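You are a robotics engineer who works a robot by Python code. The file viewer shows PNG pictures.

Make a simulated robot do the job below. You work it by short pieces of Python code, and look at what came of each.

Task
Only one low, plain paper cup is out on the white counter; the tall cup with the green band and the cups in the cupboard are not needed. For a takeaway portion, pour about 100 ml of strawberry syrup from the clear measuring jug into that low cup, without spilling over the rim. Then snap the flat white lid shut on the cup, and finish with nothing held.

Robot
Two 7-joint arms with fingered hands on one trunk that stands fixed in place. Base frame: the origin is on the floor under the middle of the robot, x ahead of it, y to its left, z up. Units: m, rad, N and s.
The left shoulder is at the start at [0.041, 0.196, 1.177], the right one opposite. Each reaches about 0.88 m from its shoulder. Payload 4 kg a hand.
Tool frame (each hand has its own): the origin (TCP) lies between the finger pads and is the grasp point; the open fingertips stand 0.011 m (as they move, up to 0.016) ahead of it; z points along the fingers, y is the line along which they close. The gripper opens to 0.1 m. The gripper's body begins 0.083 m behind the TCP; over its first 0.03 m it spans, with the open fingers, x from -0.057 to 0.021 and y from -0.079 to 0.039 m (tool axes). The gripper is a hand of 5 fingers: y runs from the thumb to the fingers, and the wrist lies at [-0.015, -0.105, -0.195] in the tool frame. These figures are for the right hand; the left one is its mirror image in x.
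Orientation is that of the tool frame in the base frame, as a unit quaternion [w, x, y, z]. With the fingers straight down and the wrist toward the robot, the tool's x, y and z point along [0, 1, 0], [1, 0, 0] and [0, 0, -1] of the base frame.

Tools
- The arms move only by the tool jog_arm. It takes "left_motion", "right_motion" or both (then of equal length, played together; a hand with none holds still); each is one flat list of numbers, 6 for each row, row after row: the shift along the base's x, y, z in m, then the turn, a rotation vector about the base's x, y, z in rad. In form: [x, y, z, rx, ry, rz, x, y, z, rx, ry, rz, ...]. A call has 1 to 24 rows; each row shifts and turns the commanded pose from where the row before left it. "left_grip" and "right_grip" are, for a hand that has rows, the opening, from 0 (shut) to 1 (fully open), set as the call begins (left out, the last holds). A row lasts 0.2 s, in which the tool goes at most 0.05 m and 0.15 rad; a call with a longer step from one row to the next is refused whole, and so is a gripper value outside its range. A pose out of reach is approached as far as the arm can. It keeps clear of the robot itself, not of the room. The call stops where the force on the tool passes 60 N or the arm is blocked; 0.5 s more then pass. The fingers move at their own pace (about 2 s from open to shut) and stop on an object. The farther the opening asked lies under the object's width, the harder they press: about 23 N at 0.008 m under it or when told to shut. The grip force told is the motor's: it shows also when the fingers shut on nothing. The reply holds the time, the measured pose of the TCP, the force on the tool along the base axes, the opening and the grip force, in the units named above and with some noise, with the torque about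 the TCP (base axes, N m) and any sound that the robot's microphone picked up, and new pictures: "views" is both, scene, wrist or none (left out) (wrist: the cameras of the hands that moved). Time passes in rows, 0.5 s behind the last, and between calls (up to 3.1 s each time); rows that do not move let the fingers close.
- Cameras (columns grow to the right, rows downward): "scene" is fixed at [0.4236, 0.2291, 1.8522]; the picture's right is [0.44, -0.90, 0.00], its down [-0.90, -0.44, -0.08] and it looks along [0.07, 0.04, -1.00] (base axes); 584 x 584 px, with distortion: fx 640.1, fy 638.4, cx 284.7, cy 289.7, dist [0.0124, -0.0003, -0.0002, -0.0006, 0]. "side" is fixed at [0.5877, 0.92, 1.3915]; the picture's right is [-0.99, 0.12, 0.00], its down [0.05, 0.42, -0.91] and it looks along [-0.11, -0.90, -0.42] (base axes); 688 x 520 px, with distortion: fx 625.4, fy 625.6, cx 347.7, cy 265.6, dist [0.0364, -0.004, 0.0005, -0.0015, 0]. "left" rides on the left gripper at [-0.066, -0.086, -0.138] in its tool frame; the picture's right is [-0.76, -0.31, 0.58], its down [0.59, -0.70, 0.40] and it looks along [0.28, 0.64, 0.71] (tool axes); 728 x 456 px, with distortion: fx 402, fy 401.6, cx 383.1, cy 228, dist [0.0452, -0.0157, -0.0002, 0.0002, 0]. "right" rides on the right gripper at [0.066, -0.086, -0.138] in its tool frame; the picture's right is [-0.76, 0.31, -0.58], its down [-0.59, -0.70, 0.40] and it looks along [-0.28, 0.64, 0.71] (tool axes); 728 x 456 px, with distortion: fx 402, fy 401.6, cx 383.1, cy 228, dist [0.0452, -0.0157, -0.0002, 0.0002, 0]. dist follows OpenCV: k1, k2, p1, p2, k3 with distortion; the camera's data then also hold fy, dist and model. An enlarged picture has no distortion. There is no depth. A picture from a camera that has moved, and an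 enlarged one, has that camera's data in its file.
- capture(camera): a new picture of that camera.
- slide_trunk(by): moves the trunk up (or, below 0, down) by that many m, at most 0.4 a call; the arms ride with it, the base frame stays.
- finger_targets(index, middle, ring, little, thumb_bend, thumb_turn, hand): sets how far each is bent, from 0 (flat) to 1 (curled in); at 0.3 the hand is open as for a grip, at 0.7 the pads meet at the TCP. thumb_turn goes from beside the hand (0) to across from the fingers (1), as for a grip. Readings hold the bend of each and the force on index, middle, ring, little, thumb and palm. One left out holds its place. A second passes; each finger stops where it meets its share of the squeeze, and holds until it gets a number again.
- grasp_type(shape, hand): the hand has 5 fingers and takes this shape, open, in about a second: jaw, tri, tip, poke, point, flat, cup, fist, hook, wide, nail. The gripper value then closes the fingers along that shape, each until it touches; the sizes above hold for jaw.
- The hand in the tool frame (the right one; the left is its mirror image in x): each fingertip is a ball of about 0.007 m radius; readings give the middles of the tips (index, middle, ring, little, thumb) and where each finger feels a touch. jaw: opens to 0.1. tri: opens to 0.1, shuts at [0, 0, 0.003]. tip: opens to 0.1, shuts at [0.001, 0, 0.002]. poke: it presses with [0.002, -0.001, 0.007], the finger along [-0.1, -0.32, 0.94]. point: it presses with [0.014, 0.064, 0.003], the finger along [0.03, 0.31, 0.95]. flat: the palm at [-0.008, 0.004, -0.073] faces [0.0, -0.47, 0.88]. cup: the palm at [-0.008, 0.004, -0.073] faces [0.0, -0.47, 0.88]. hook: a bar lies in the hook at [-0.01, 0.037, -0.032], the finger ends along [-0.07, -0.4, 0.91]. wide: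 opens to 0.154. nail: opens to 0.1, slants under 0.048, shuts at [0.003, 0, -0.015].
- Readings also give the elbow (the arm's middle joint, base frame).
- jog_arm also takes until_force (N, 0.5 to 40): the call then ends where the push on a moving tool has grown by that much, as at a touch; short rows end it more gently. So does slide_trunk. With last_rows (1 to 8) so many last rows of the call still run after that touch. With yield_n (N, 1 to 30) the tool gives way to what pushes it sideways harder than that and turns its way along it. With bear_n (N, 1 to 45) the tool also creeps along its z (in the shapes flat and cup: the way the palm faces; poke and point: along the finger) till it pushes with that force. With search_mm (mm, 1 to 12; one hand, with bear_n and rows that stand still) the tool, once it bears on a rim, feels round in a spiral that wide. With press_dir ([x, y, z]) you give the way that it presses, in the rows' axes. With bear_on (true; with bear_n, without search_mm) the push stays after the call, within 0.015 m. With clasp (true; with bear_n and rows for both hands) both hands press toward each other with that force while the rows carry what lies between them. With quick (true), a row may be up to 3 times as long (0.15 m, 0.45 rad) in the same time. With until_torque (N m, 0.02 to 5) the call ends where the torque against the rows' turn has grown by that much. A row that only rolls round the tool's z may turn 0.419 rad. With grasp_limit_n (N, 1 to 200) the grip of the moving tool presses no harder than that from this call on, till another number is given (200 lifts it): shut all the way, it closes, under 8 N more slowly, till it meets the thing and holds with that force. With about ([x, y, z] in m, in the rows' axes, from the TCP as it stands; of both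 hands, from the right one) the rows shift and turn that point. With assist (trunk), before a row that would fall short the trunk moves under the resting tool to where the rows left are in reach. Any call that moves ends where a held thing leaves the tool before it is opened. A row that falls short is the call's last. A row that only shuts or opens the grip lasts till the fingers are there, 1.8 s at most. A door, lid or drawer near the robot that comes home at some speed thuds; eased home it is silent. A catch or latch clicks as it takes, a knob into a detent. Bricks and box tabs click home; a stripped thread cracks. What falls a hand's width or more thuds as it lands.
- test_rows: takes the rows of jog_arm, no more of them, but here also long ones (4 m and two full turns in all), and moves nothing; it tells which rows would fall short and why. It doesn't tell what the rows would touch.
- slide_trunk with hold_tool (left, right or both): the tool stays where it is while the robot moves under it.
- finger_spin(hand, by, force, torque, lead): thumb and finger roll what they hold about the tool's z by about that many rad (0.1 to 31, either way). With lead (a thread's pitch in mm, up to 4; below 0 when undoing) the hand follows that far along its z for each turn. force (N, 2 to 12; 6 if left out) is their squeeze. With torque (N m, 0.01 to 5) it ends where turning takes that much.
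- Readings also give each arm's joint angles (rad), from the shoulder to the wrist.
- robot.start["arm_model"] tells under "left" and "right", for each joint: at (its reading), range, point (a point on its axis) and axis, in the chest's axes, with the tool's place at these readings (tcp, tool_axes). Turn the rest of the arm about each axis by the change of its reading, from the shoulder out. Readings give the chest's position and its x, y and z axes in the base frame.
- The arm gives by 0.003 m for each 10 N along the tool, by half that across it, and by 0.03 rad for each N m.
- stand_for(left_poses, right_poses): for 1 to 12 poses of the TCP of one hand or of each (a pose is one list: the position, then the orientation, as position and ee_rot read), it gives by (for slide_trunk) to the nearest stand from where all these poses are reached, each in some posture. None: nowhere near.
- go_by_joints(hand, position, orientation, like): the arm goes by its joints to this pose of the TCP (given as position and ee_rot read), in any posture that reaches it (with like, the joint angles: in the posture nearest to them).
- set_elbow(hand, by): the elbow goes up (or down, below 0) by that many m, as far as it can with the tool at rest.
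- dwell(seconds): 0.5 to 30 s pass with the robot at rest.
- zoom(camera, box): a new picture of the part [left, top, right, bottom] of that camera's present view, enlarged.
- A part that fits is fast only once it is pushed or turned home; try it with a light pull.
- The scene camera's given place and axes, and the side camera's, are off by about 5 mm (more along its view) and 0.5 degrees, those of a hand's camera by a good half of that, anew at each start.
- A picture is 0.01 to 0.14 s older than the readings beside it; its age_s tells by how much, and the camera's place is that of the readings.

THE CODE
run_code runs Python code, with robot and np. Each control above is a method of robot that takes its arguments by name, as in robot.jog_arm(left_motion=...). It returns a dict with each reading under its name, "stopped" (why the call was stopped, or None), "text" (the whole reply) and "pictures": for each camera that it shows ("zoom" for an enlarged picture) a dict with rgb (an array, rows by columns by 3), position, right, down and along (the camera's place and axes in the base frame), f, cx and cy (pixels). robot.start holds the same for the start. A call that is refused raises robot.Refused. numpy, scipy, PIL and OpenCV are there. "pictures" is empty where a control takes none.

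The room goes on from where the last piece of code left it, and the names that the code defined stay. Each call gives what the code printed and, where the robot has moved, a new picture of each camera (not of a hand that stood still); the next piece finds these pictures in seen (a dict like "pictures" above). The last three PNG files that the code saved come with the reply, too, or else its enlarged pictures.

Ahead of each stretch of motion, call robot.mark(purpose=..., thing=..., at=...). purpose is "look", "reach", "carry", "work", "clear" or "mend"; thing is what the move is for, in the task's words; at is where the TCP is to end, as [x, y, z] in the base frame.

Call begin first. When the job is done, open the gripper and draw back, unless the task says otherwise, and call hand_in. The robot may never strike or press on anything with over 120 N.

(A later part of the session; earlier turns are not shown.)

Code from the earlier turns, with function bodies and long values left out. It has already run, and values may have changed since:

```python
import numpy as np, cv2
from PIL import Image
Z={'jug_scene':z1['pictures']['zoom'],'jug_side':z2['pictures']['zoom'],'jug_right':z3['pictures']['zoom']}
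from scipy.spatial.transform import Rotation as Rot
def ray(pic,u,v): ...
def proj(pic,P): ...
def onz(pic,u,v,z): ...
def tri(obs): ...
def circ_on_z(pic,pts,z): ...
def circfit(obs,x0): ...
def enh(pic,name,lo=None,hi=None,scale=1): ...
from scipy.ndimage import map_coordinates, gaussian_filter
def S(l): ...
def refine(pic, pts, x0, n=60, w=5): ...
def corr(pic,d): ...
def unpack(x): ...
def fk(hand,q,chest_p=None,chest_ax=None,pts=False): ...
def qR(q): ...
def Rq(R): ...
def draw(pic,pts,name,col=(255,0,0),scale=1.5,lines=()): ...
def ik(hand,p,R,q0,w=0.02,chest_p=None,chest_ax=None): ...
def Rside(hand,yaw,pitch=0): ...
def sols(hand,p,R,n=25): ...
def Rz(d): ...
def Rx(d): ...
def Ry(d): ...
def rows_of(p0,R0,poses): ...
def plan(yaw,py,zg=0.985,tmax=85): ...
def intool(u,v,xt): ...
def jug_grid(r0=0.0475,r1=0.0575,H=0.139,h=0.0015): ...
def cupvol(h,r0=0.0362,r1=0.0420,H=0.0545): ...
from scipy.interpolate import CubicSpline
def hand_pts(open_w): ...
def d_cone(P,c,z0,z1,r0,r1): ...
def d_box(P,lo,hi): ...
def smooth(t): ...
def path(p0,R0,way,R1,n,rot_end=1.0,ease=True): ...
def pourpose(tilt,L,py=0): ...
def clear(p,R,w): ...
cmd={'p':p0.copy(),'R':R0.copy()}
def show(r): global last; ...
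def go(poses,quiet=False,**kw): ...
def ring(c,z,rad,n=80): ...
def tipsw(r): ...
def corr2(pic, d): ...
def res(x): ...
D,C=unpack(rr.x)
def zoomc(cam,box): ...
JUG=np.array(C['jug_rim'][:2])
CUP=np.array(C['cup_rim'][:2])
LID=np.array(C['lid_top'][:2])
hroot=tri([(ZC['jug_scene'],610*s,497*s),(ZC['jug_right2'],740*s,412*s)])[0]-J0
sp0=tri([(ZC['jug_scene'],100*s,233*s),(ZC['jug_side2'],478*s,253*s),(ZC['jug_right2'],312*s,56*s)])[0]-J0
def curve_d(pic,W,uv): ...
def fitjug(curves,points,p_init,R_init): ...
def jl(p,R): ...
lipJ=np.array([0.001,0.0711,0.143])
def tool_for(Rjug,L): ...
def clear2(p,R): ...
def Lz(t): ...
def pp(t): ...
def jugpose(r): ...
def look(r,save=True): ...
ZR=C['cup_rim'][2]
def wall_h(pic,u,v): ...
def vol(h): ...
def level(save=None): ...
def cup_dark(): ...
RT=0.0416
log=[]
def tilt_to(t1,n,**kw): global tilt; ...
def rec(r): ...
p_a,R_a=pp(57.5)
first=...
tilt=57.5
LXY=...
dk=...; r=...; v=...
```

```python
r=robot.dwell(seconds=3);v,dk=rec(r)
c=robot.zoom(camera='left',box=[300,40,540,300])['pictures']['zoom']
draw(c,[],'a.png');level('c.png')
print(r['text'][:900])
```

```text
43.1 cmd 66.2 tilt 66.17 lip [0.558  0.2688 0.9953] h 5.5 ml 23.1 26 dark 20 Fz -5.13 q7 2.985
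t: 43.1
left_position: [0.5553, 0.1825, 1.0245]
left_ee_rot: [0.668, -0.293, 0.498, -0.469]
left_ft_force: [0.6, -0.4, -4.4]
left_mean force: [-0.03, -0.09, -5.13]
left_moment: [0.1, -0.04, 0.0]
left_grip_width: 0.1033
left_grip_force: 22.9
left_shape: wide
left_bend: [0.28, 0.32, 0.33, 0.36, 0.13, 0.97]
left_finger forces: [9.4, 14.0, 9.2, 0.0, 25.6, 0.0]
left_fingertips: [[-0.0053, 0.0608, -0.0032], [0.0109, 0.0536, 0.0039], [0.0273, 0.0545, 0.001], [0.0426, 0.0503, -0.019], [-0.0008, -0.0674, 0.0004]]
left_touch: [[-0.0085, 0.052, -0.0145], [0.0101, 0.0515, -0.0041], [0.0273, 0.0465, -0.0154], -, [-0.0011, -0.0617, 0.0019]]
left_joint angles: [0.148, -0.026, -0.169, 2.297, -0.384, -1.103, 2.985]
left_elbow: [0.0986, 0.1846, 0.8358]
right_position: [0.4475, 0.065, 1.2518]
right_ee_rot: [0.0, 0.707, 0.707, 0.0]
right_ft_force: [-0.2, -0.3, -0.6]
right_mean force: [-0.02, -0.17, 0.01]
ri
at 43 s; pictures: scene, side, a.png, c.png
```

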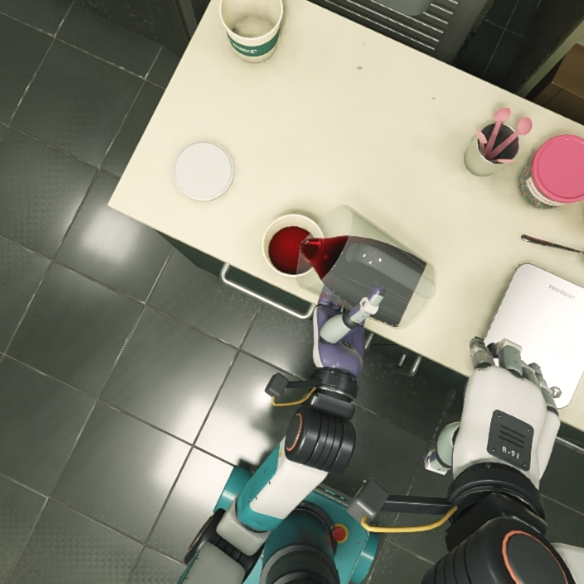

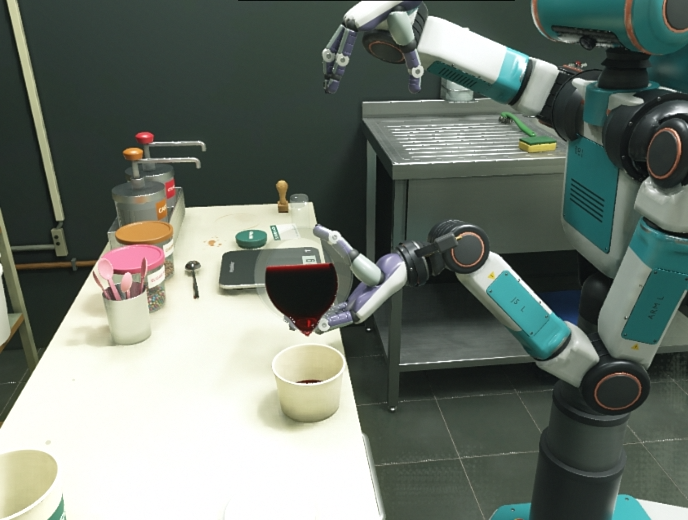

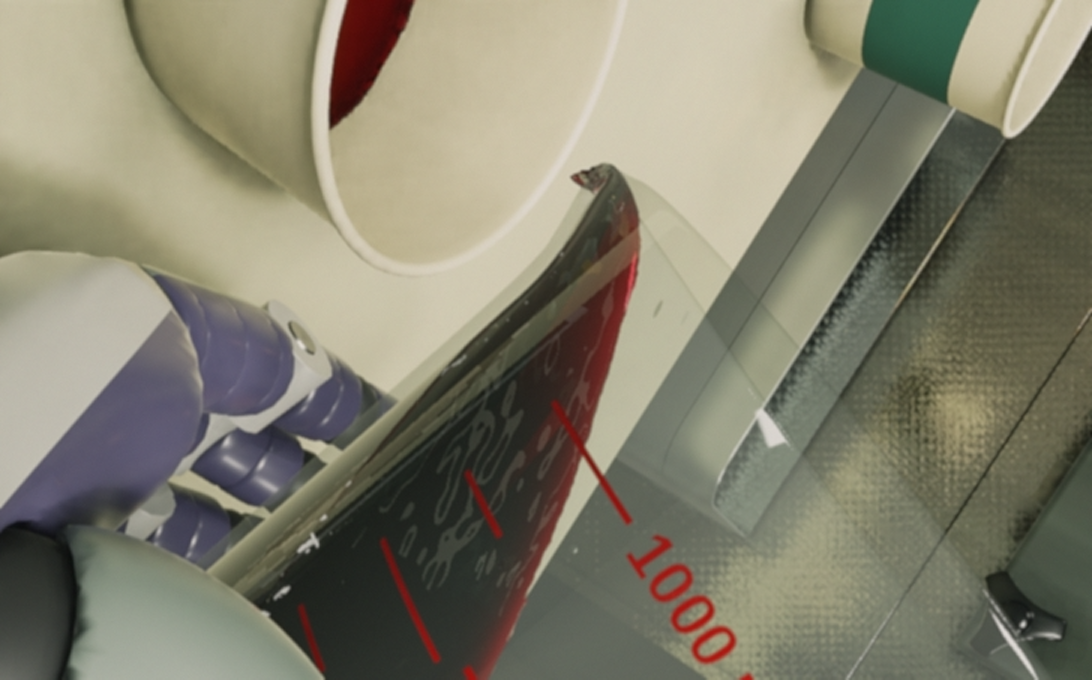

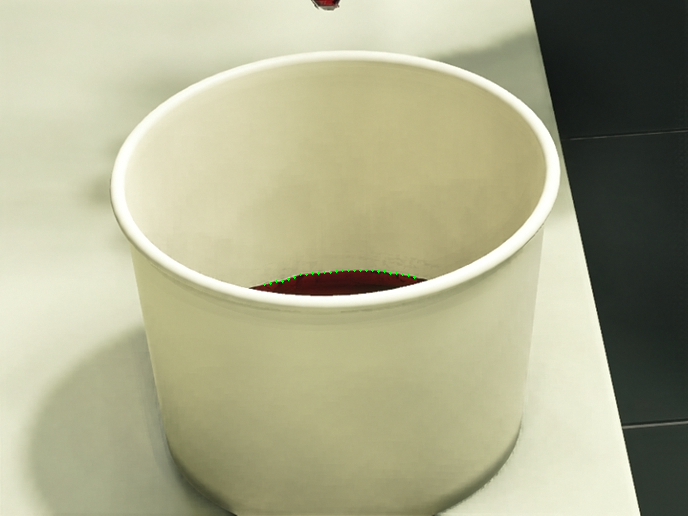

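```python
LXY=CUP+[0.0005,-0.011]
def tip_back():
    global tilt
    t0=tilt
    r=go([pp(t0+(50-t0)*e) for e in(0.2,0.42,0.62,0.8,0.93,1.0)],quiet=True);tilt=50.0
    return r
vp,tp=v,r['t'];rate=0;flowing=False;done=False;shots=[]
for k in range(40):
    if rate<(7 if v<80 else 4.0) and tilt<(70.5 if flowing else 68.2):
        r=tilt_to(tilt+0.35,2)
    elif not flowing: break
    else: r=robot.dwell(seconds=0.5)
    v,dk=rec(r);rate=(v-vp)/(r['t']-tp);vp,tp=v,r['t']
    if v>26: flowing=True
    if r['stopped']: break
    if v+max(rate,0)*0.7+2>=100:
        level('b.png');r=tip_back();done=True;rec(r);break
if done:
    r=robot.dwell(seconds=2);v,dk=rec(r)
show(r);draw(zoomc('scene',[245,175,435,365]),[],'a.png');level('c.png')
```

```text
43.9 cmd 66.55 tilt 66.47 lip [0.5556 0.2711 0.9957] h 5.5 ml 23.1 26 dark 20 Fz -5.3 q7 2.986
44.5 cmd 66.9 tilt 66.82 lip [0.556  0.2712 0.9956] h 5.5 ml 23.2 26 dark 20 Fz -4.4 q7 2.988
45.1 cmd 67.25 tilt 67.23 lip [0.556  0.2691 0.9967] h 5.5 ml 23.2 26 dark 19 Fz -5.9 q7 2.988
45.9 cmd 67.6 tilt 67.66 lip [0.5556 0.2686 0.9965] h 5.5 ml 23.2 25 dark 19 Fz -5.5 q7 3.011
46.7 cmd 67.95 tilt 67.93 lip [0.5556 0.2683 0.9946] h 5.5 ml 23.2 25 dark 19 Fz -5.6 q7 3.014
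47.4 cmd 68.3 tilt 68.32 lip [0.5559 0.2708 0.9952] h 5.5 ml 23.1 26 dark 20 Fz -4.7 q7 3.011
t 47.4 stop None p [0.553  0.1856 1.0276] dp mm [-0.3 -0.7 -0.2] dR deg [-0.02  0.21 -0.21]
  F [0.4, 0.6, -4.7] M [0.07, 0.02, -0.03] w 0.1033 gf 22.6 ff [9.3, 13.2, 8.4, 0.0, 23.8, 0.0]
  q [0.154, -0.021, -0.164, 2.309, -0.361, -1.124, 3.011] elbow [0.0982, 0.1814, 0.8403] chest [0.0215, 0.0003, 1.1788]
   {'left_touch': [[-0.0076, 0.0516, -0.0152], [0.0089, 0.0509, -0.0034], [0.027, 0.0461, -0.016], None, [-0.0012, -0.0624, 0.0018]], "left joints allow a turn about the tool's z of": [5.411, -0.524]}
at 47 s; pictures: scene, side, a.png, c.png
```

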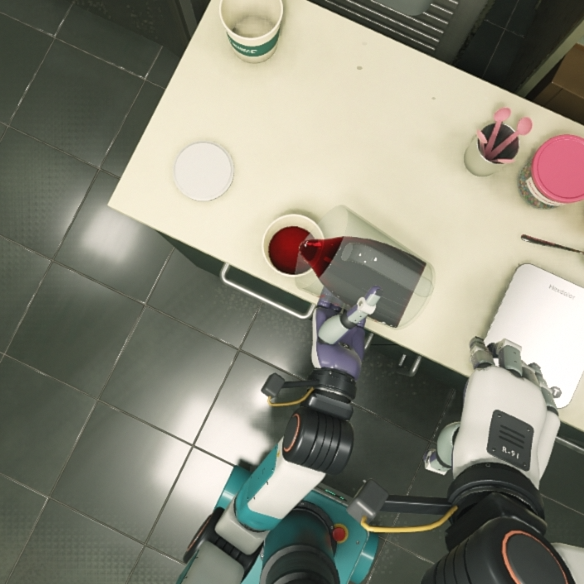

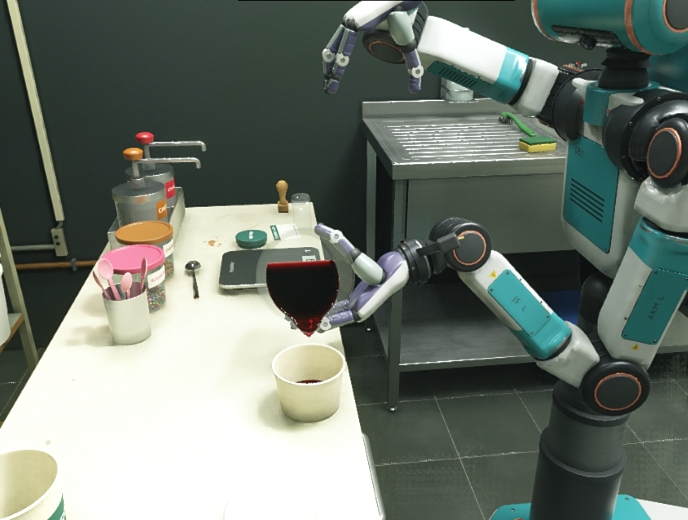

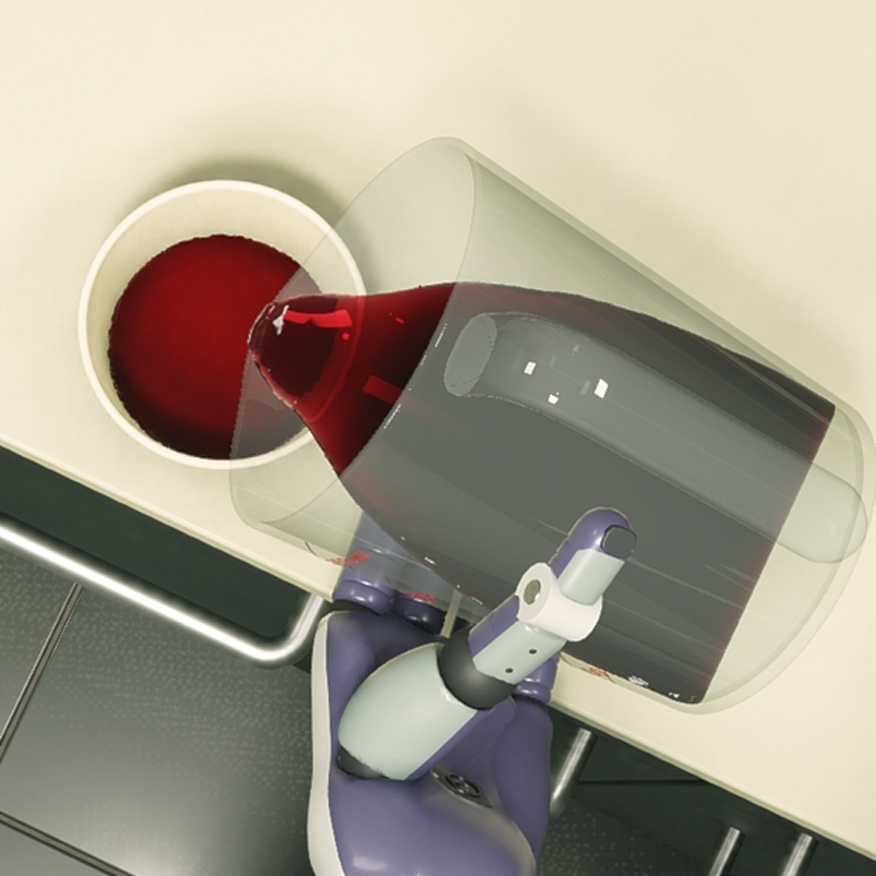

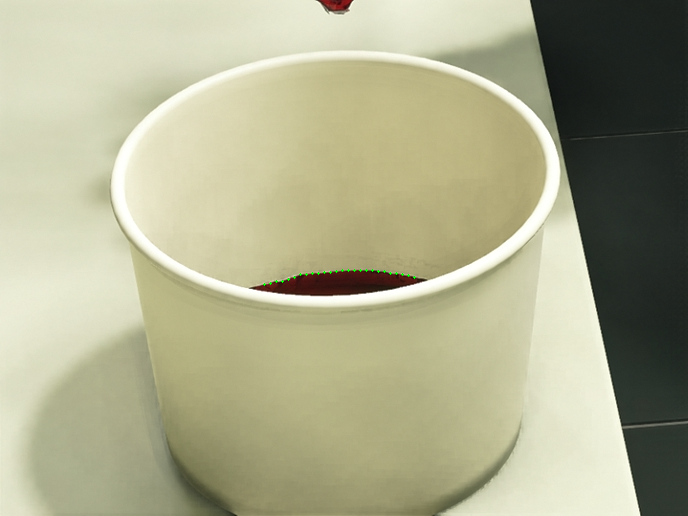

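```python
_lv={}
def level(save=None):
    b=zoomc('side',[255,335,365,420]);g=gaussian_filter(b['rgb'].astype(float)[:,:,1],0.8)
    _lv['stream']=float(np.median((g[80:130,220:460]<95).sum(1)));_lv['img']=b['rgb']
    m=np.zeros(g.shape,np.uint8);cv2.fillPoly(m,[np.round(proj(b,ring(CUP,ZR,RT-0.001))).astype(np.int32)],1)
    hs=[];pts=[]
    for u in range(0,g.shape[1],6):
        vs=np.nonzero(m[:,u])[0]
        if len(vs)<40: continue
        col=g[vs,u];i=len(vs)-6
        if col[i]>80: continue
        while i>0 and col[i]<95: i-=1
        if i<8: continue
        v=vs[i]+(col[i]-95)/max(col[i]-col[i+1],1e-3);h=wall_h(b,u,v)
        if h is not None: hs.append(h);pts.append((u,v))
    h=float(np.median(hs)) if len(hs)>3 else 0.0
    im=b['rgb'].copy()
    for u,v in pts: cv2.circle(im,(int(u),int(round(v))),2,(0,255,0),-1)
    _lv['img']=im
    if save: Image.fromarray(im).save(save)
    return h,vol(h),len(hs)
film=[]
def rec(r):
    pj,Rj=jugpose(r);h,v,n=level();film.append(cv2.resize(_lv['img'],(275,206)))
    print(r['t'],'cmd',round(tilt,2),'tilt',round(np.degrees(np.arccos(Rj[2,2])),2),'lip',np.round(pj+Rj@lipJ,4),'ml',round(v,1),n,'stream',_lv['stream'],'Fz',r.get('left_mean force',r['left_ft_force'])[2],'q7',r['left_joint angles'][6])
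    return v,_lv['stream']
def sheet(name):
    f=film[-20:]+[np.zeros_like(film[0])]*(-len(film[-20:])%4)
    Image.fromarray(np.vstack([np.hstack(f[i:i+4]) for i in range(0,len(f),4)])).save(name)
def finish_pour(r,v,first=67.5):
    vp,tp=v,r['t'];rate=15
    r=tilt_to(first,1)
    dry=0
    for k in range(40):
        v,sw=rec(r);rate=(v-vp)/max(r['t']-tp,0.1);vp,tp=v,r['t']
        dry=dry+1 if (sw<2 and rate<1) else 0
        if r['stopped'] or v+max(rate,0)*0.6+2>=100 or dry>=4 or tilt>71: break
        r=tilt_to(tilt+0.5,1) if rate<(9 if v<80 else 5.5) else robot.dwell(seconds=0.5)
    r=tip_back();rec(r)
    r=robot.dwell(seconds=2);v,sw=rec(r)
    return r,v
LXY=CUP+[0.0005,-0.013]
flow=False
for t1 in(69.1,None,69.9,None):
    r=tilt_to(t1,1) if t1 else robot.dwell(seconds=0.5)
    v,sw=rec(r)
    if sw>2 or v>25: flow=True;break
if flow: r,v=finish_pour(r,v)
else:
    r=tilt_to(67.0,1);v,sw=rec(r)
    if sw>2 or v>25: flow=True;r,v=finish_pour(r,v,67.3)
show(r);sheet('b.png');draw(zoomc('scene',[245,175,435,365]),[],'a.png');level('c.png')
```

```text
47.9 cmd 69.1 tilt 68.86 lip [0.5561 0.2681 0.9943] ml 23.2 25 stream 0.0 Fz -4.7 q7 3.014
48.4 cmd 69.1 tilt 68.86 lip [0.556  0.2682 0.9942] ml 23.2 26 stream 0.0 Fz -5.03 q7 3.014
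49.1 cmd 69.9 tilt 70.0 lip [0.5547 0.2687 0.9943] ml 40.8 24 stream 97.5 Fz -4.8 q7 3.018
49.6 cmd 67.5 tilt 67.58 lip [0.5554 0.2672 0.9959] ml 59.5 39 stream 49.0 Fz -5.7 q7 3.004
50.2 cmd 67.5 tilt 67.66 lip [0.555  0.2674 0.9959] ml 74.3 44 stream 20.0 Fz -4.34 q7 3.004
50.8 cmd 67.5 tilt 67.75 lip [0.5552 0.2672 0.9958] ml 79.1 47 stream 15.0 Fz -4.65 q7 3.004
51.6 cmd 68.0 tilt 67.91 lip [0.5549 0.2671 0.9968] ml 86.3 49 stream 16.0 Fz -3.7 q7 3.005
52.2 cmd 68.0 tilt 68.03 lip [0.5543 0.2668 0.9965] ml 91.3 50 stream 8.0 Fz -4.4 q7 3.005
52.8 cmd 68.0 tilt 68.03 lip [0.5543 0.2668 0.9965] ml 93.8 51 stream 11.0 Fz -4.41 q7 3.005
53.3 cmd 68.5 tilt 68.38 lip [0.5551 0.2687 0.9958] ml 98.3 52 stream 1.5 Fz -3.5 q7 3.007
55.1 cmd 50.0 tilt 50.08 lip [0.5557 0.2681 1.0197] ml 104.3 53 stream 0.0 Fz -4.2 q7 2.892
57.1 cmd 50.0 tilt 50.08 lip [0.5558 0.268  1.0197] ml 103.6 54 stream 0.0 Fz -3.97 q7 2.892
t 57.1 stop None p [0.553  0.177  1.0238] dp mm [-0.3 -1.5  0.1] dR deg [-0.08  0.25 -0.03]
  F [-0.3, 0.4, -3.7] M [0.1, -0.01, -0.03] w 0.1039 gf 23.0 ff [8.7, 13.9, 8.3, 0.0, 25.9, 0.1]
  q [0.138, 0.056, -0.248, 2.278, -0.527, -1.077, 2.892] elbow [0.0942, 0.2084, 0.8356] chest [0.0215, 0.0002, 1.1784]
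   {'left_mean force': [0.07, -0.1, -3.97], 'left_touch': [[-0.0082, 0.0523, -0.0148], [0.0104, 0.0519, -0.0041], [0.0269, 0.0461, -0.0149], None, [-0.0008, -0.062, 0.0024]], 'right_mean force': [-0.11, 0.06, -0.15]}
at 58 s; pictures: scene, left, side, b.png, a.png, c.png
```

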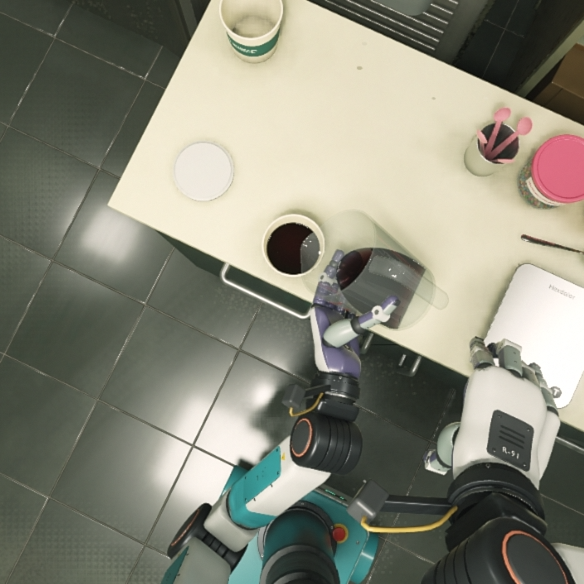

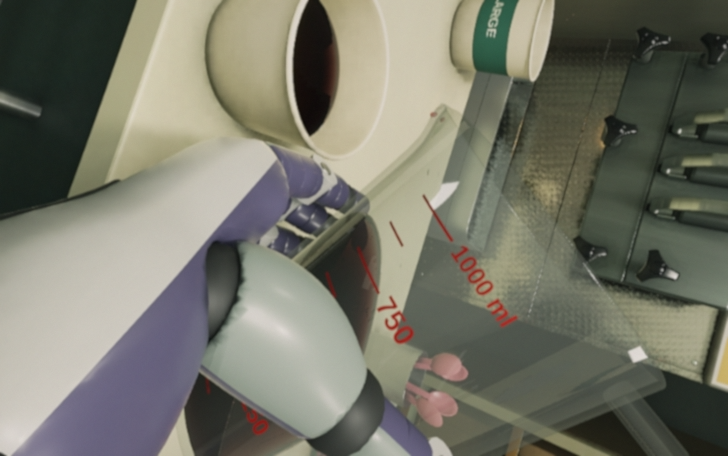

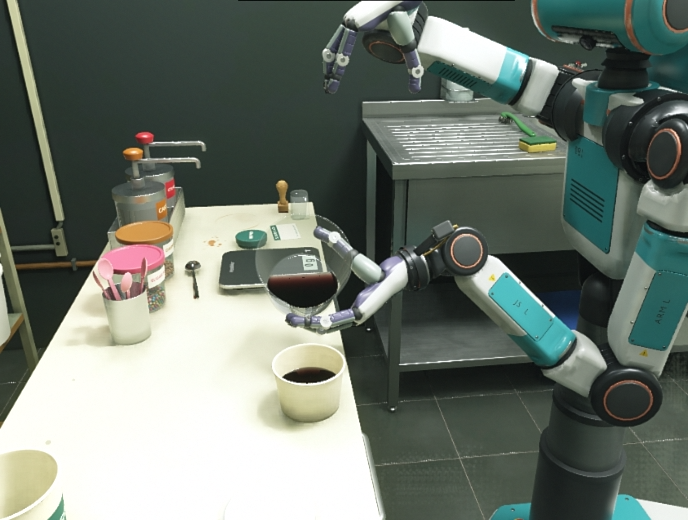

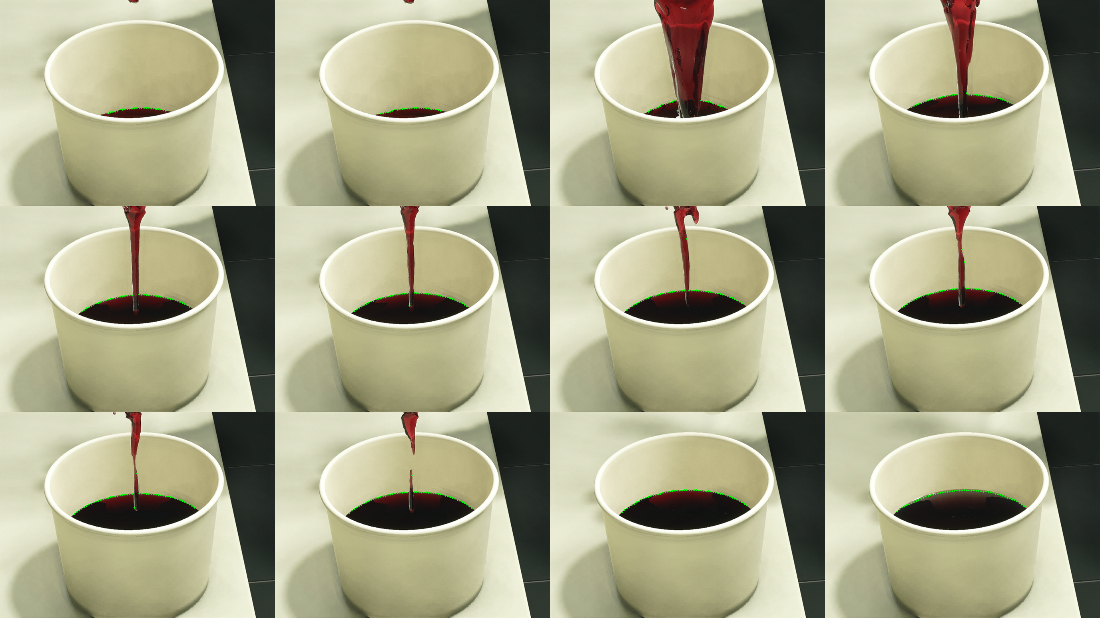

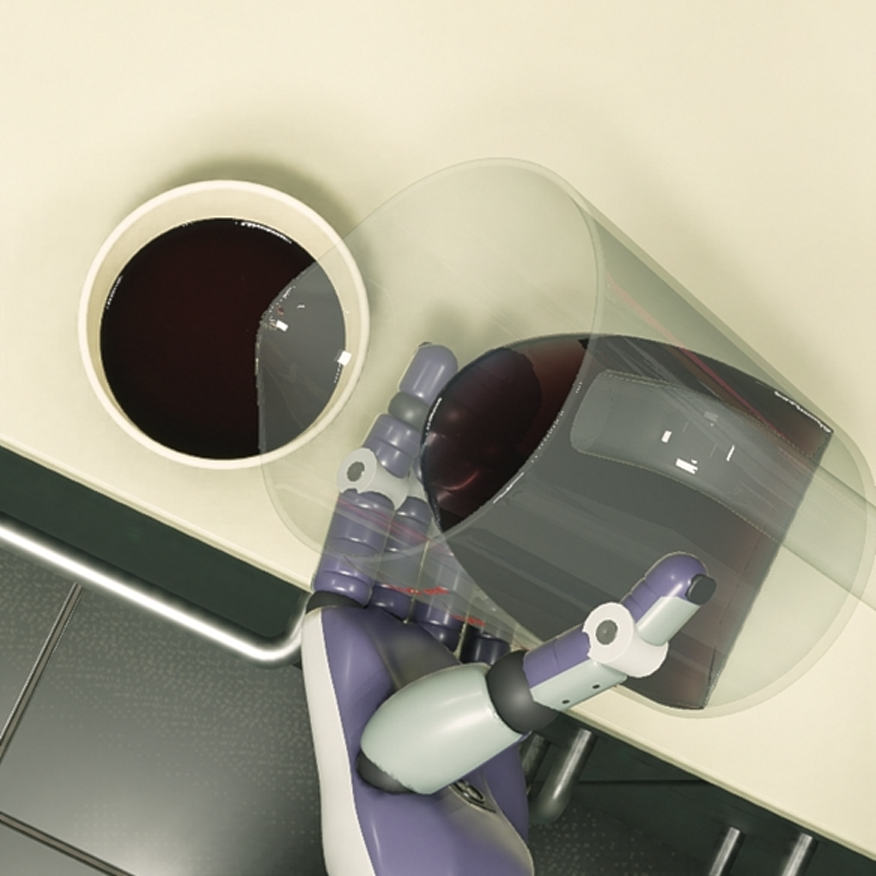

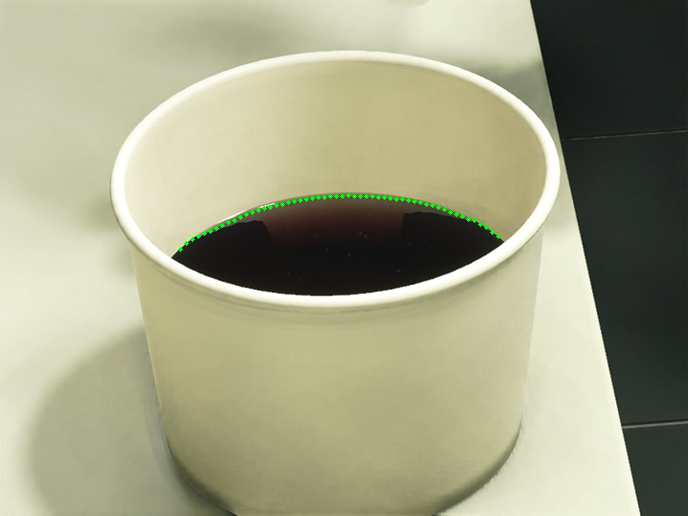

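```python
Lnow=np.r_[LXY,Lz(50)];Lend=np.r_[JUG,0.9018+0.010]+lipJ
back=[];n=17
for i in range(1,n+1):
    e=0.2*i/n+0.8*smooth(i/n);t=50*(1-smooth(min(1,e/0.92))*0.5-0.5*min(1,e/0.92))
    k=smooth(np.clip((e-0.05)/0.87,0,1))
    z=Lz(t)-(1.087-Lend[2])*smooth(np.clip((e-0.55)/0.45,0,1))
    back.append(tool_for(Rx(-t),np.r_[Lnow[:2]+(Lend[:2]-Lnow[:2])*k,z]))
for p,R in back[::2]: print(np.round(p,3),clear2(p,R))
tr=robot.test_rows(left_motion=rows_of(cmd['p'],cmd['R'],back))['text'];print(tr)
if tr.startswith('every') and np.min([clear2(p,R)[[0,2]] for p,R in back])>0.01:
    robot.mark(purpose='carry',thing='clear measuring jug, back to its place',at=[float(a) for a in back[-1][0]-[0,0,0.01]])
    r=go(back)
    pj,Rj=jugpose(r)
    a=zoomc('scene',[335,170,505,340]);b=zoomc('side',[190,225,380,375])
    draw(a,[pj+Rj@sp0,pj+Rj@hroot],'a.png',lines=jl(pj,Rj));draw(b,[pj+Rj@sp0,pj+Rj@hroot],'b.png',lines=jl(pj,Rj));print(pj)
```

```text
[0.553 0.178 1.024] [0.013 0.041 0.04  0.044]
[0.554 0.178 1.028] [0.017 0.045 0.044 0.046]
[0.561 0.172 1.033] [0.022 0.051 0.051 0.048]
[0.577 0.16  1.038] [0.031 0.058 0.063 0.052]
[0.597 0.148 1.031] [0.035 0.054 0.07  0.045]
[0.615 0.14  1.016] [0.034 0.045 0.074 0.033]
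[0.625 0.138 0.998] [0.03  0.031 0.074 0.019]
[0.627 0.139 0.989] [0.028 0.022 0.072 0.012]
[0.627 0.139 0.988] [0.028 0.021 0.071 0.011]
every row is in reach
left fingertips at the last pose, as now bent (base frame): [[0.643, 0.195, 0.994], [0.649, 0.187, 0.977], [0.647, 0.188, 0.961], [0.628, 0.19, 0.944], [0.603, 0.074, 0.988]]
t 64.7 stop None p [0.6252 0.1377 0.9862] dp mm [-1.6 -1.3 -1.4] dR deg [ 0.07 -0.08 -0.29]
  F [-1.1, 0.8, -4.3] M [0.08, 0.02, -0.01] w 0.1039 gf 23.2 ff [8.0, 13.0, 8.4, 0.1, 26.9, 0.1]
  q [0.309, 0.211, -0.464, 1.892, -0.97, -0.902, 2.674] elbow [0.1473, 0.2551, 0.8559] chest [0.0215, 0.0002, 1.1783]
   {'left_touch': [[-0.008, 0.0521, -0.0151], [0.0105, 0.0503, -0.0039], [0.0262, 0.0462, -0.0152], None, [-0.0012, -0.0624, 0.0]], "left joints allow a turn about the tool's z of": [5.061, -2.443]}
[0.62699704 0.12827222 0.9103734 ]
at 65 s; pictures: scene, left, side, a.png, b.png
```

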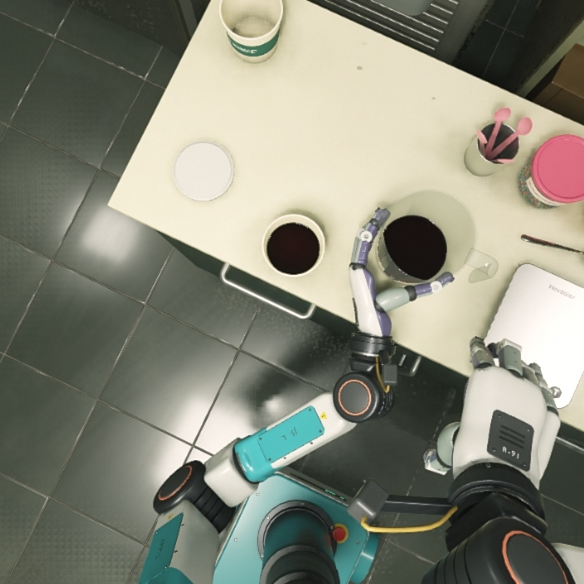

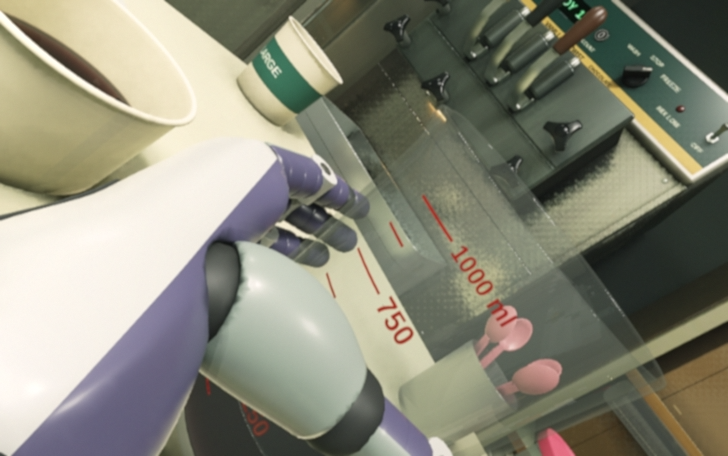

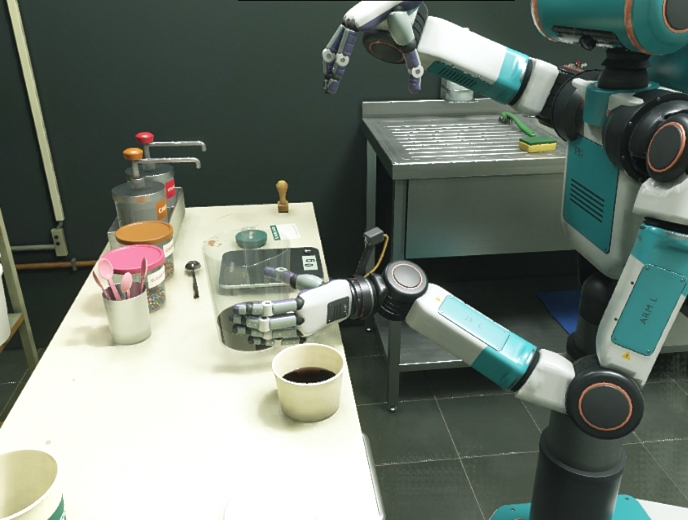

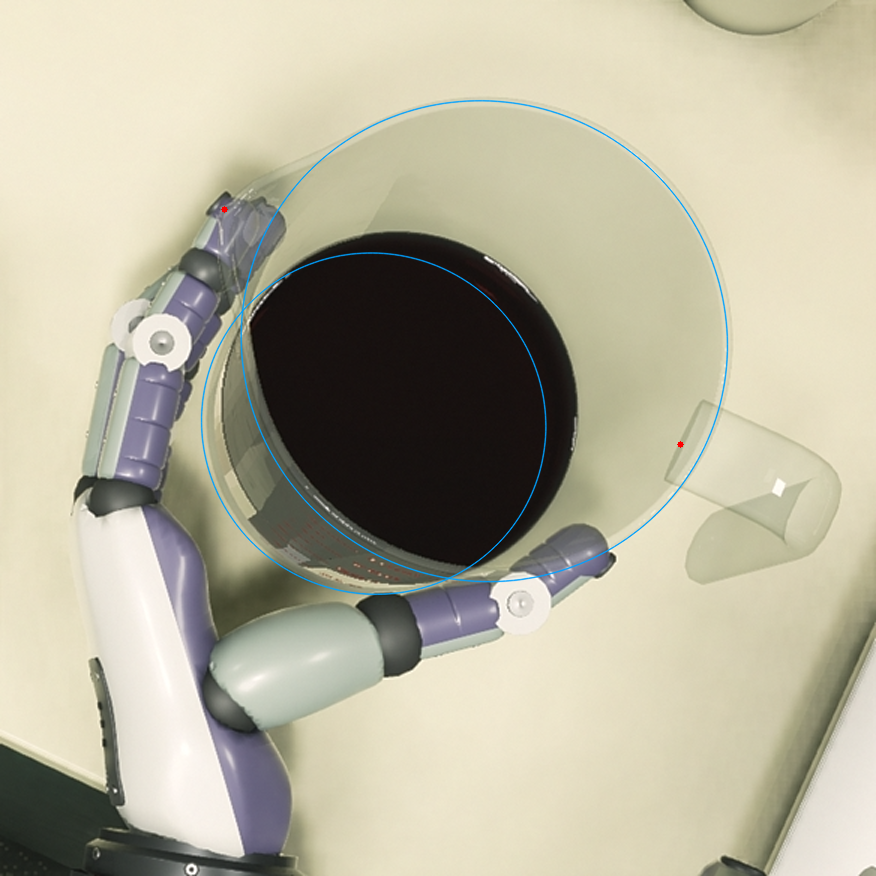

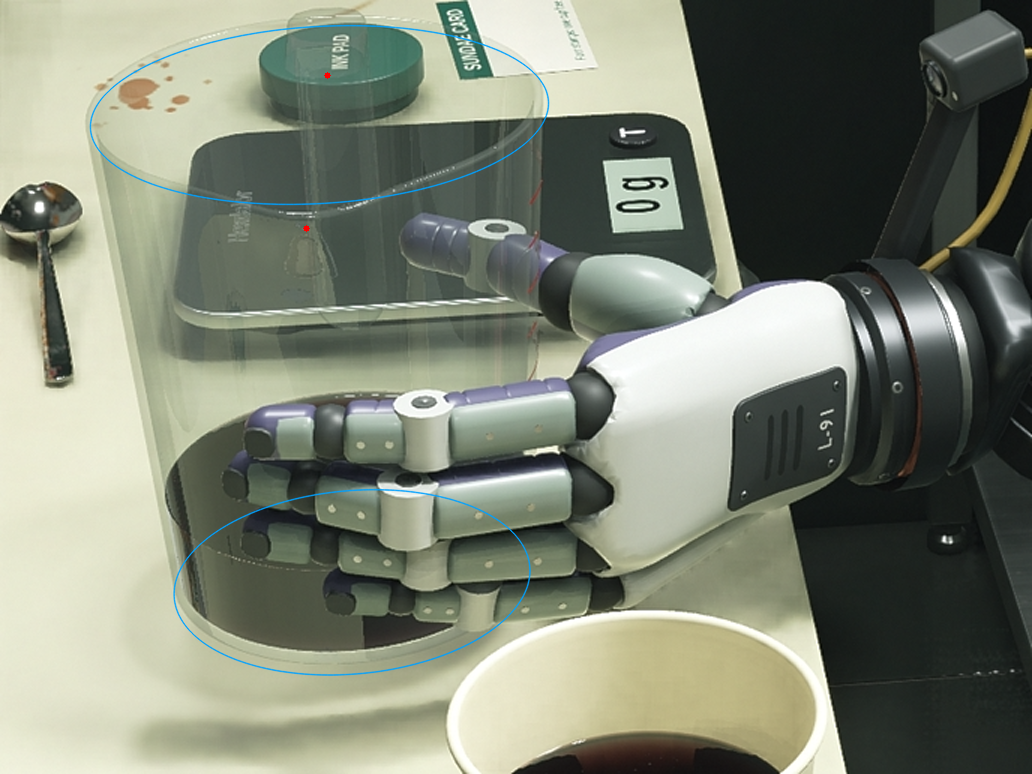

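```python
pA,RA=cmd['p'].copy(),cmd['R'].copy()
r=go([(pA+[0.0002*i,0.0001*i,-0.0022*i],RA) for i in range(1,9)],until_force=3.0)
print(r['text'][:300]);pj,Rj=jugpose(r);print(pj)
```

```text
t 66.8 stop stopped in row 8 (left hand): the force on the tool changed by as much as was asked; the commanded pose now lies on the row's line, as far along as the tool got p [0.6271 0.1383 0.9762] dp mm [-1.3 -1.5  6.2] dR deg [-0.01  0.01 -0.04]
  F [-0.5, -0.4, -3.1] M [0.08, -0.02, -0.01] w 0.1032 gf 22.9 ff [8.4, 13.8, 8.0, 0.1, 27.6, 0.1]
  q [0.302, 0.216, -0.469, 1.862, -1.0, -0.888, 2.717] elbow [0.1473, 0.2553, 0.854] chest [0.0214, 0.0002, 1.1785]
   {'left_touch': [[-0.0082, 0.0509, -0.0155], [0.0108, 0.0502, -0.0043], [0.027, 0.0458, -0.0146], None, [-0.0012, -0.0621, 0.0015]], "left joints allow a turn about the tool's z of": [4.887, -2.443], 'stopped in row 8 (left hand)': "the force on the tool changed by as much as was asked; the commanded pose now lies on the row's line, as far along as the tool got"}
t: 66.8
left_position: [0.6271, 0.1383, 0.9762]
left_ee_rot: [0.72, 0.12, 0.673, -0.122]
left_ft_force: [-0.5, -0.4, -3.1]
left_moment: [0.08, -0.02, -0.01]
left_grip_width: 0.1032
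left_grip_force: 22.9
left_shape: wide
left_bend: [0.29, 0.33, 0.33, 0.36, 0.13, 0.97]
left_finger forces: [8.4, 13.8, 
[0.6288105  0.1287821  0.90038266]
at 67 s; pictures: scene, left, side
```

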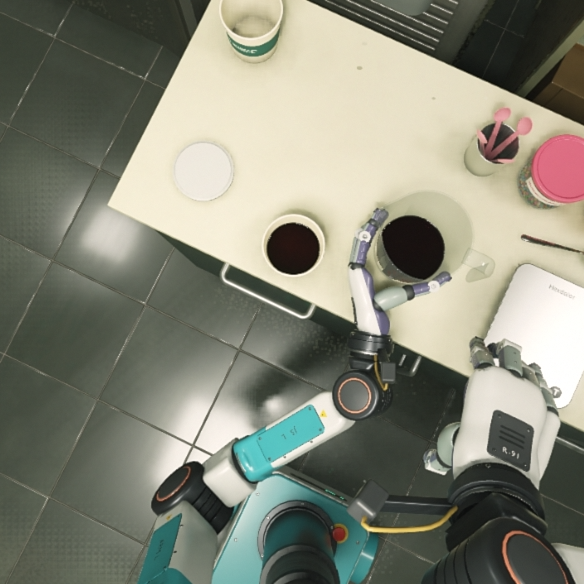

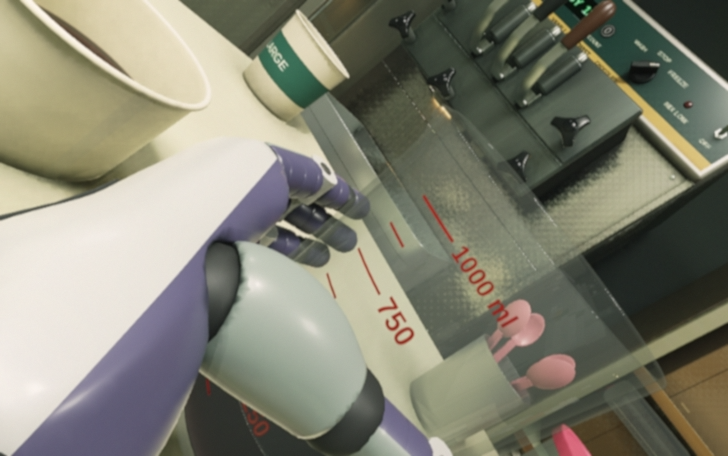

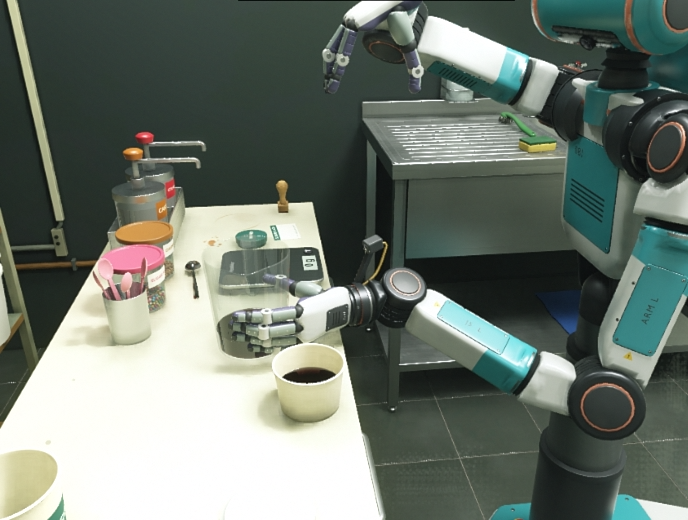

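```python
cmd['p']=np.array([pA[0]+0.001,pA[1]+0.0005,r['left_position'][2]])
zc=0.9003
Rdown=np.array([[0,1,0],[1,0,0],[0,0,-1.0]]).T
RL=Rz(0)@Rdown
ps=cmd['p']+[0,0,-0.0006]
hover=np.r_[LID,0.955]
W=[[0.600,0.134,0.998],[0.572,0.136,1.036],[0.562,0.19,1.085],[0.565,0.30,1.09],[0.598,0.42,1.02],hover]
Wa=np.array([ps]+W);d=np.r_[0,np.cumsum(np.linalg.norm(np.diff(Wa,axis=0),axis=1))];d/=d[-1]
cs=CubicSpline(d,Wa,bc_type='natural');rv=Rot.from_matrix(RL@RA.T).as_rotvec();out=[]
n=24
for i in range(1,n+1):
    t=i/n;e=0.3*t+0.7*smooth(t);k=np.clip((t-0.22)/0.74,0,1);k=0.65*k+0.35*smooth(k)
    out.append((cs(e),Rot.from_rotvec(rv*k).as_matrix()@RA))
for p,R in out: print(np.round(p,3),clear(p,R,0.148))
A=np.array(rows_of(ps,RA,out)).reshape(-1,6);print(np.linalg.norm(A[:,:3],axis=1).max(),np.linalg.norm(A[:,3:],axis=1).max())
print(robot.test_rows(left_motion=rows_of(ps,RA,out))['text'])
print(robot.test_rows(left_motion=rows_of(ps,RA,out[1::2]+[(np.r_[LID,0.905],RL),(np.r_[LID,1.0],RL),(np.r_[CUP,1.0],RL),(np.r_[CUP,0.955],RL)]))['text'])
```

```text
[0.622 0.138 0.98 ] [0.025 0.012 0.027 0.014]
[0.613 0.136 0.987] [0.024 0.02  0.033 0.021]
[0.602 0.134 0.996] [0.022 0.02  0.042 0.03 ]
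[0.591 0.133 1.008] [0.021 0.02  0.053 0.043]
[0.579 0.133 1.024] [0.019 0.023 0.064 0.059]
[0.57  0.138 1.041] [0.027 0.025 0.076 0.081]
[0.564 0.151 1.059] [0.045 0.036 0.09  0.105]
[0.562 0.171 1.075] [0.066 0.048 0.107 0.128]
[0.562 0.195 1.087] [0.085 0.053 0.129 0.149]
[0.561 0.221 1.094] [0.1   0.062 0.153 0.165]
[0.561 0.248 1.097] [0.111 0.076 0.18  0.172]
[0.563 0.276 1.095] [0.108 0.094 0.207 0.169]
[0.565 0.303 1.089] [0.098 0.114 0.234 0.163]
[0.57  0.329 1.081] [0.09  0.135 0.261 0.155]
[0.577 0.353 1.071] [0.082 0.156 0.287 0.146]
[0.583 0.376 1.059] [0.078 0.176 0.311 0.136]
[0.59  0.395 1.045] [0.078 0.199 0.334 0.125]
[0.595 0.411 1.03 ] [0.082 0.218 0.35  0.113]
[0.599 0.424 1.014] [0.089 0.217 0.35  0.1  ]
[0.602 0.435 0.999] [0.097 0.212 0.348 0.088]
[0.604 0.443 0.985] [0.105 0.206 0.346 0.078]
[0.606 0.449 0.972] [0.113 0.201 0.343 0.069]
[0.607 0.454 0.962] [0.119 0.197 0.34  0.062]
[0.608 0.457 0.955] [0.122 0.198 0.342 0.055]
0.027867122035118708 0.12898766124725
every row is in reach
left fingertips at the last pose, as now bent (base frame): [[0.667, 0.45, 0.958], [0.661, 0.467, 0.951], [0.661, 0.483, 0.954], [0.657, 0.499, 0.974], [0.54, 0.455, 0.955]]
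every row is in reach
left fingertips at the last pose, as now bent (base frame): [[0.615, 0.275, 0.958], [0.609, 0.292, 0.951], [0.609, 0.308, 0.954], [0.605, 0.324, 0.974], [0.488, 0.28, 0.955]]
at 67 s; pictures: scene, side
```

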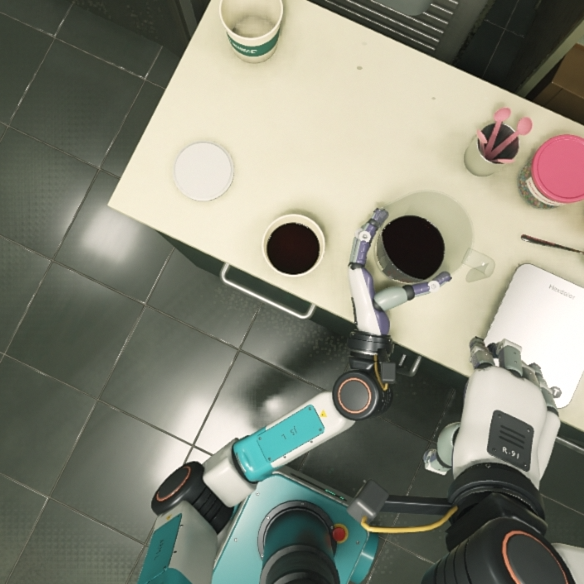

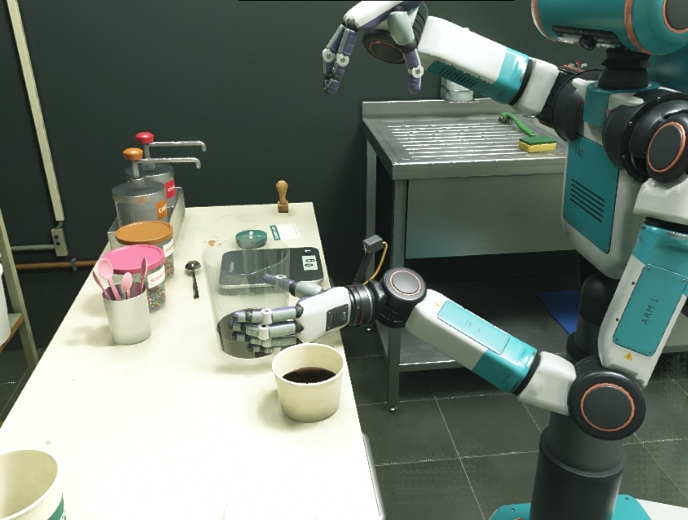

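```python
robot.mark(purpose='clear',thing='clear measuring jug',at=[0.572,0.136,1.036])
r=go([(ps,RA)],left_grip=0.97)
if r['left_grip_width']<0.14: r=go([(ps,RA)]*2)
print(r['left_fingertips'])
if r['left_grip_width']>=0.14:
    robot.mark(purpose='reach',thing='flat white lid',at=[float(LID[0]),float(LID[1]),0.910])
    r=go(out)
    if not r['stopped']:
        r=robot.grasp_type(shape='tri',hand='left');show(r);print(r['left_fingertips'],r['left_bend'])
        r4=r
        Z['l1_left']=robot.zoom(camera='left',box=[180,120,560,420])['pictures']['zoom']
        rings=[ring(LID,0.9088,0.0416),ring(LID,0.9003,0.0461)]
        draw(corr2(Z['l1_left'],D['left']),tipsw(r),'a.png',lines=rings)
        draw(zoomc('scene',[130,90,280,240]),tipsw(r),'b.png',lines=rings)
        draw(zoomc('side',[170,380,370,520]),tipsw(r),'c.png',lines=rings)
```

```text
t 68.9 stop None p [0.6254 0.1392 0.9757] dp mm [-2.4 -0.3  0.1] dR deg [-0.01 -0.07 -0.21]
  F [-0.1, 0.8, -0.6] M [0.02, 0.0, 0.01] w 0.1491 gf 0.0 ff [0.0, 0.1, 0.1, 0.1, 0.3, 0.0]
  q [0.298, 0.216, -0.469, 1.864, -1.0, -0.887, 2.721] elbow [0.1434, 0.2553, 0.8515] chest [0.0212, 0.0001, 1.1785]
   {"left joints allow a turn about the tool's z of": [4.887, -2.443]}
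[[-0.006, 0.0802, -0.0184], [0.0113, 0.0819, -0.0137], [0.0269, 0.0813, -0.0176], [0.046, 0.0739, -0.0406], [0.0002, -0.0835, -0.0132]]
t 74.2 stop None p [0.607  0.4548 0.9546] dp mm [-0.8 -2.6 -0.4] dR deg [ 0.08  0.24 -0.08]
  F [0.5, -0.1, 0.1] M [-0.02, 0.01, 0.0] w 0.1496 gf 0.0 ff [0.0, 0.0, 0.0, 0.0, 0.0, 0.0]
  q [0.937, 1.084, -0.616, 1.442, 1.112, -1.189, 0.164] elbow [0.1908, 0.4865, 1.0812] chest [0.0213, 0.0002, 1.1782]
   {"left joints allow a turn about the tool's z of": [1.222, -2.443]}
t 75.1 stop None p [0.6069 0.4549 0.9548] dp mm [-0.9 -2.5 -0.2] dR deg [ 0.08  0.08 -0.08]
  F [-1.1, -0.1, 0.2] M [0.01, -0.01, -0.01] w 0.0997 gf 0.1 ff [0.1, 0.1, 0.0, 0.0, 0.0, 0.1]
  q [0.937, 1.084, -0.614, 1.442, 1.112, -1.189, 0.166] elbow [0.1908, 0.4865, 1.0812] chest [0.0212, 0.0003, 1.1782]
[[-0.0073, 0.0573, 0.0007], [0.0089, 0.0587, 0.0029], [0.0248, -0.0159, -0.037], [0.0358, -0.012, -0.0394], [-0.0015, -0.0596, 0.0025]] [0.3, 0.29, 0.92, 0.9, 0.26, 1.0]
at 75 s; pictures: scene, left, side, a.png, b.png, c.png
```

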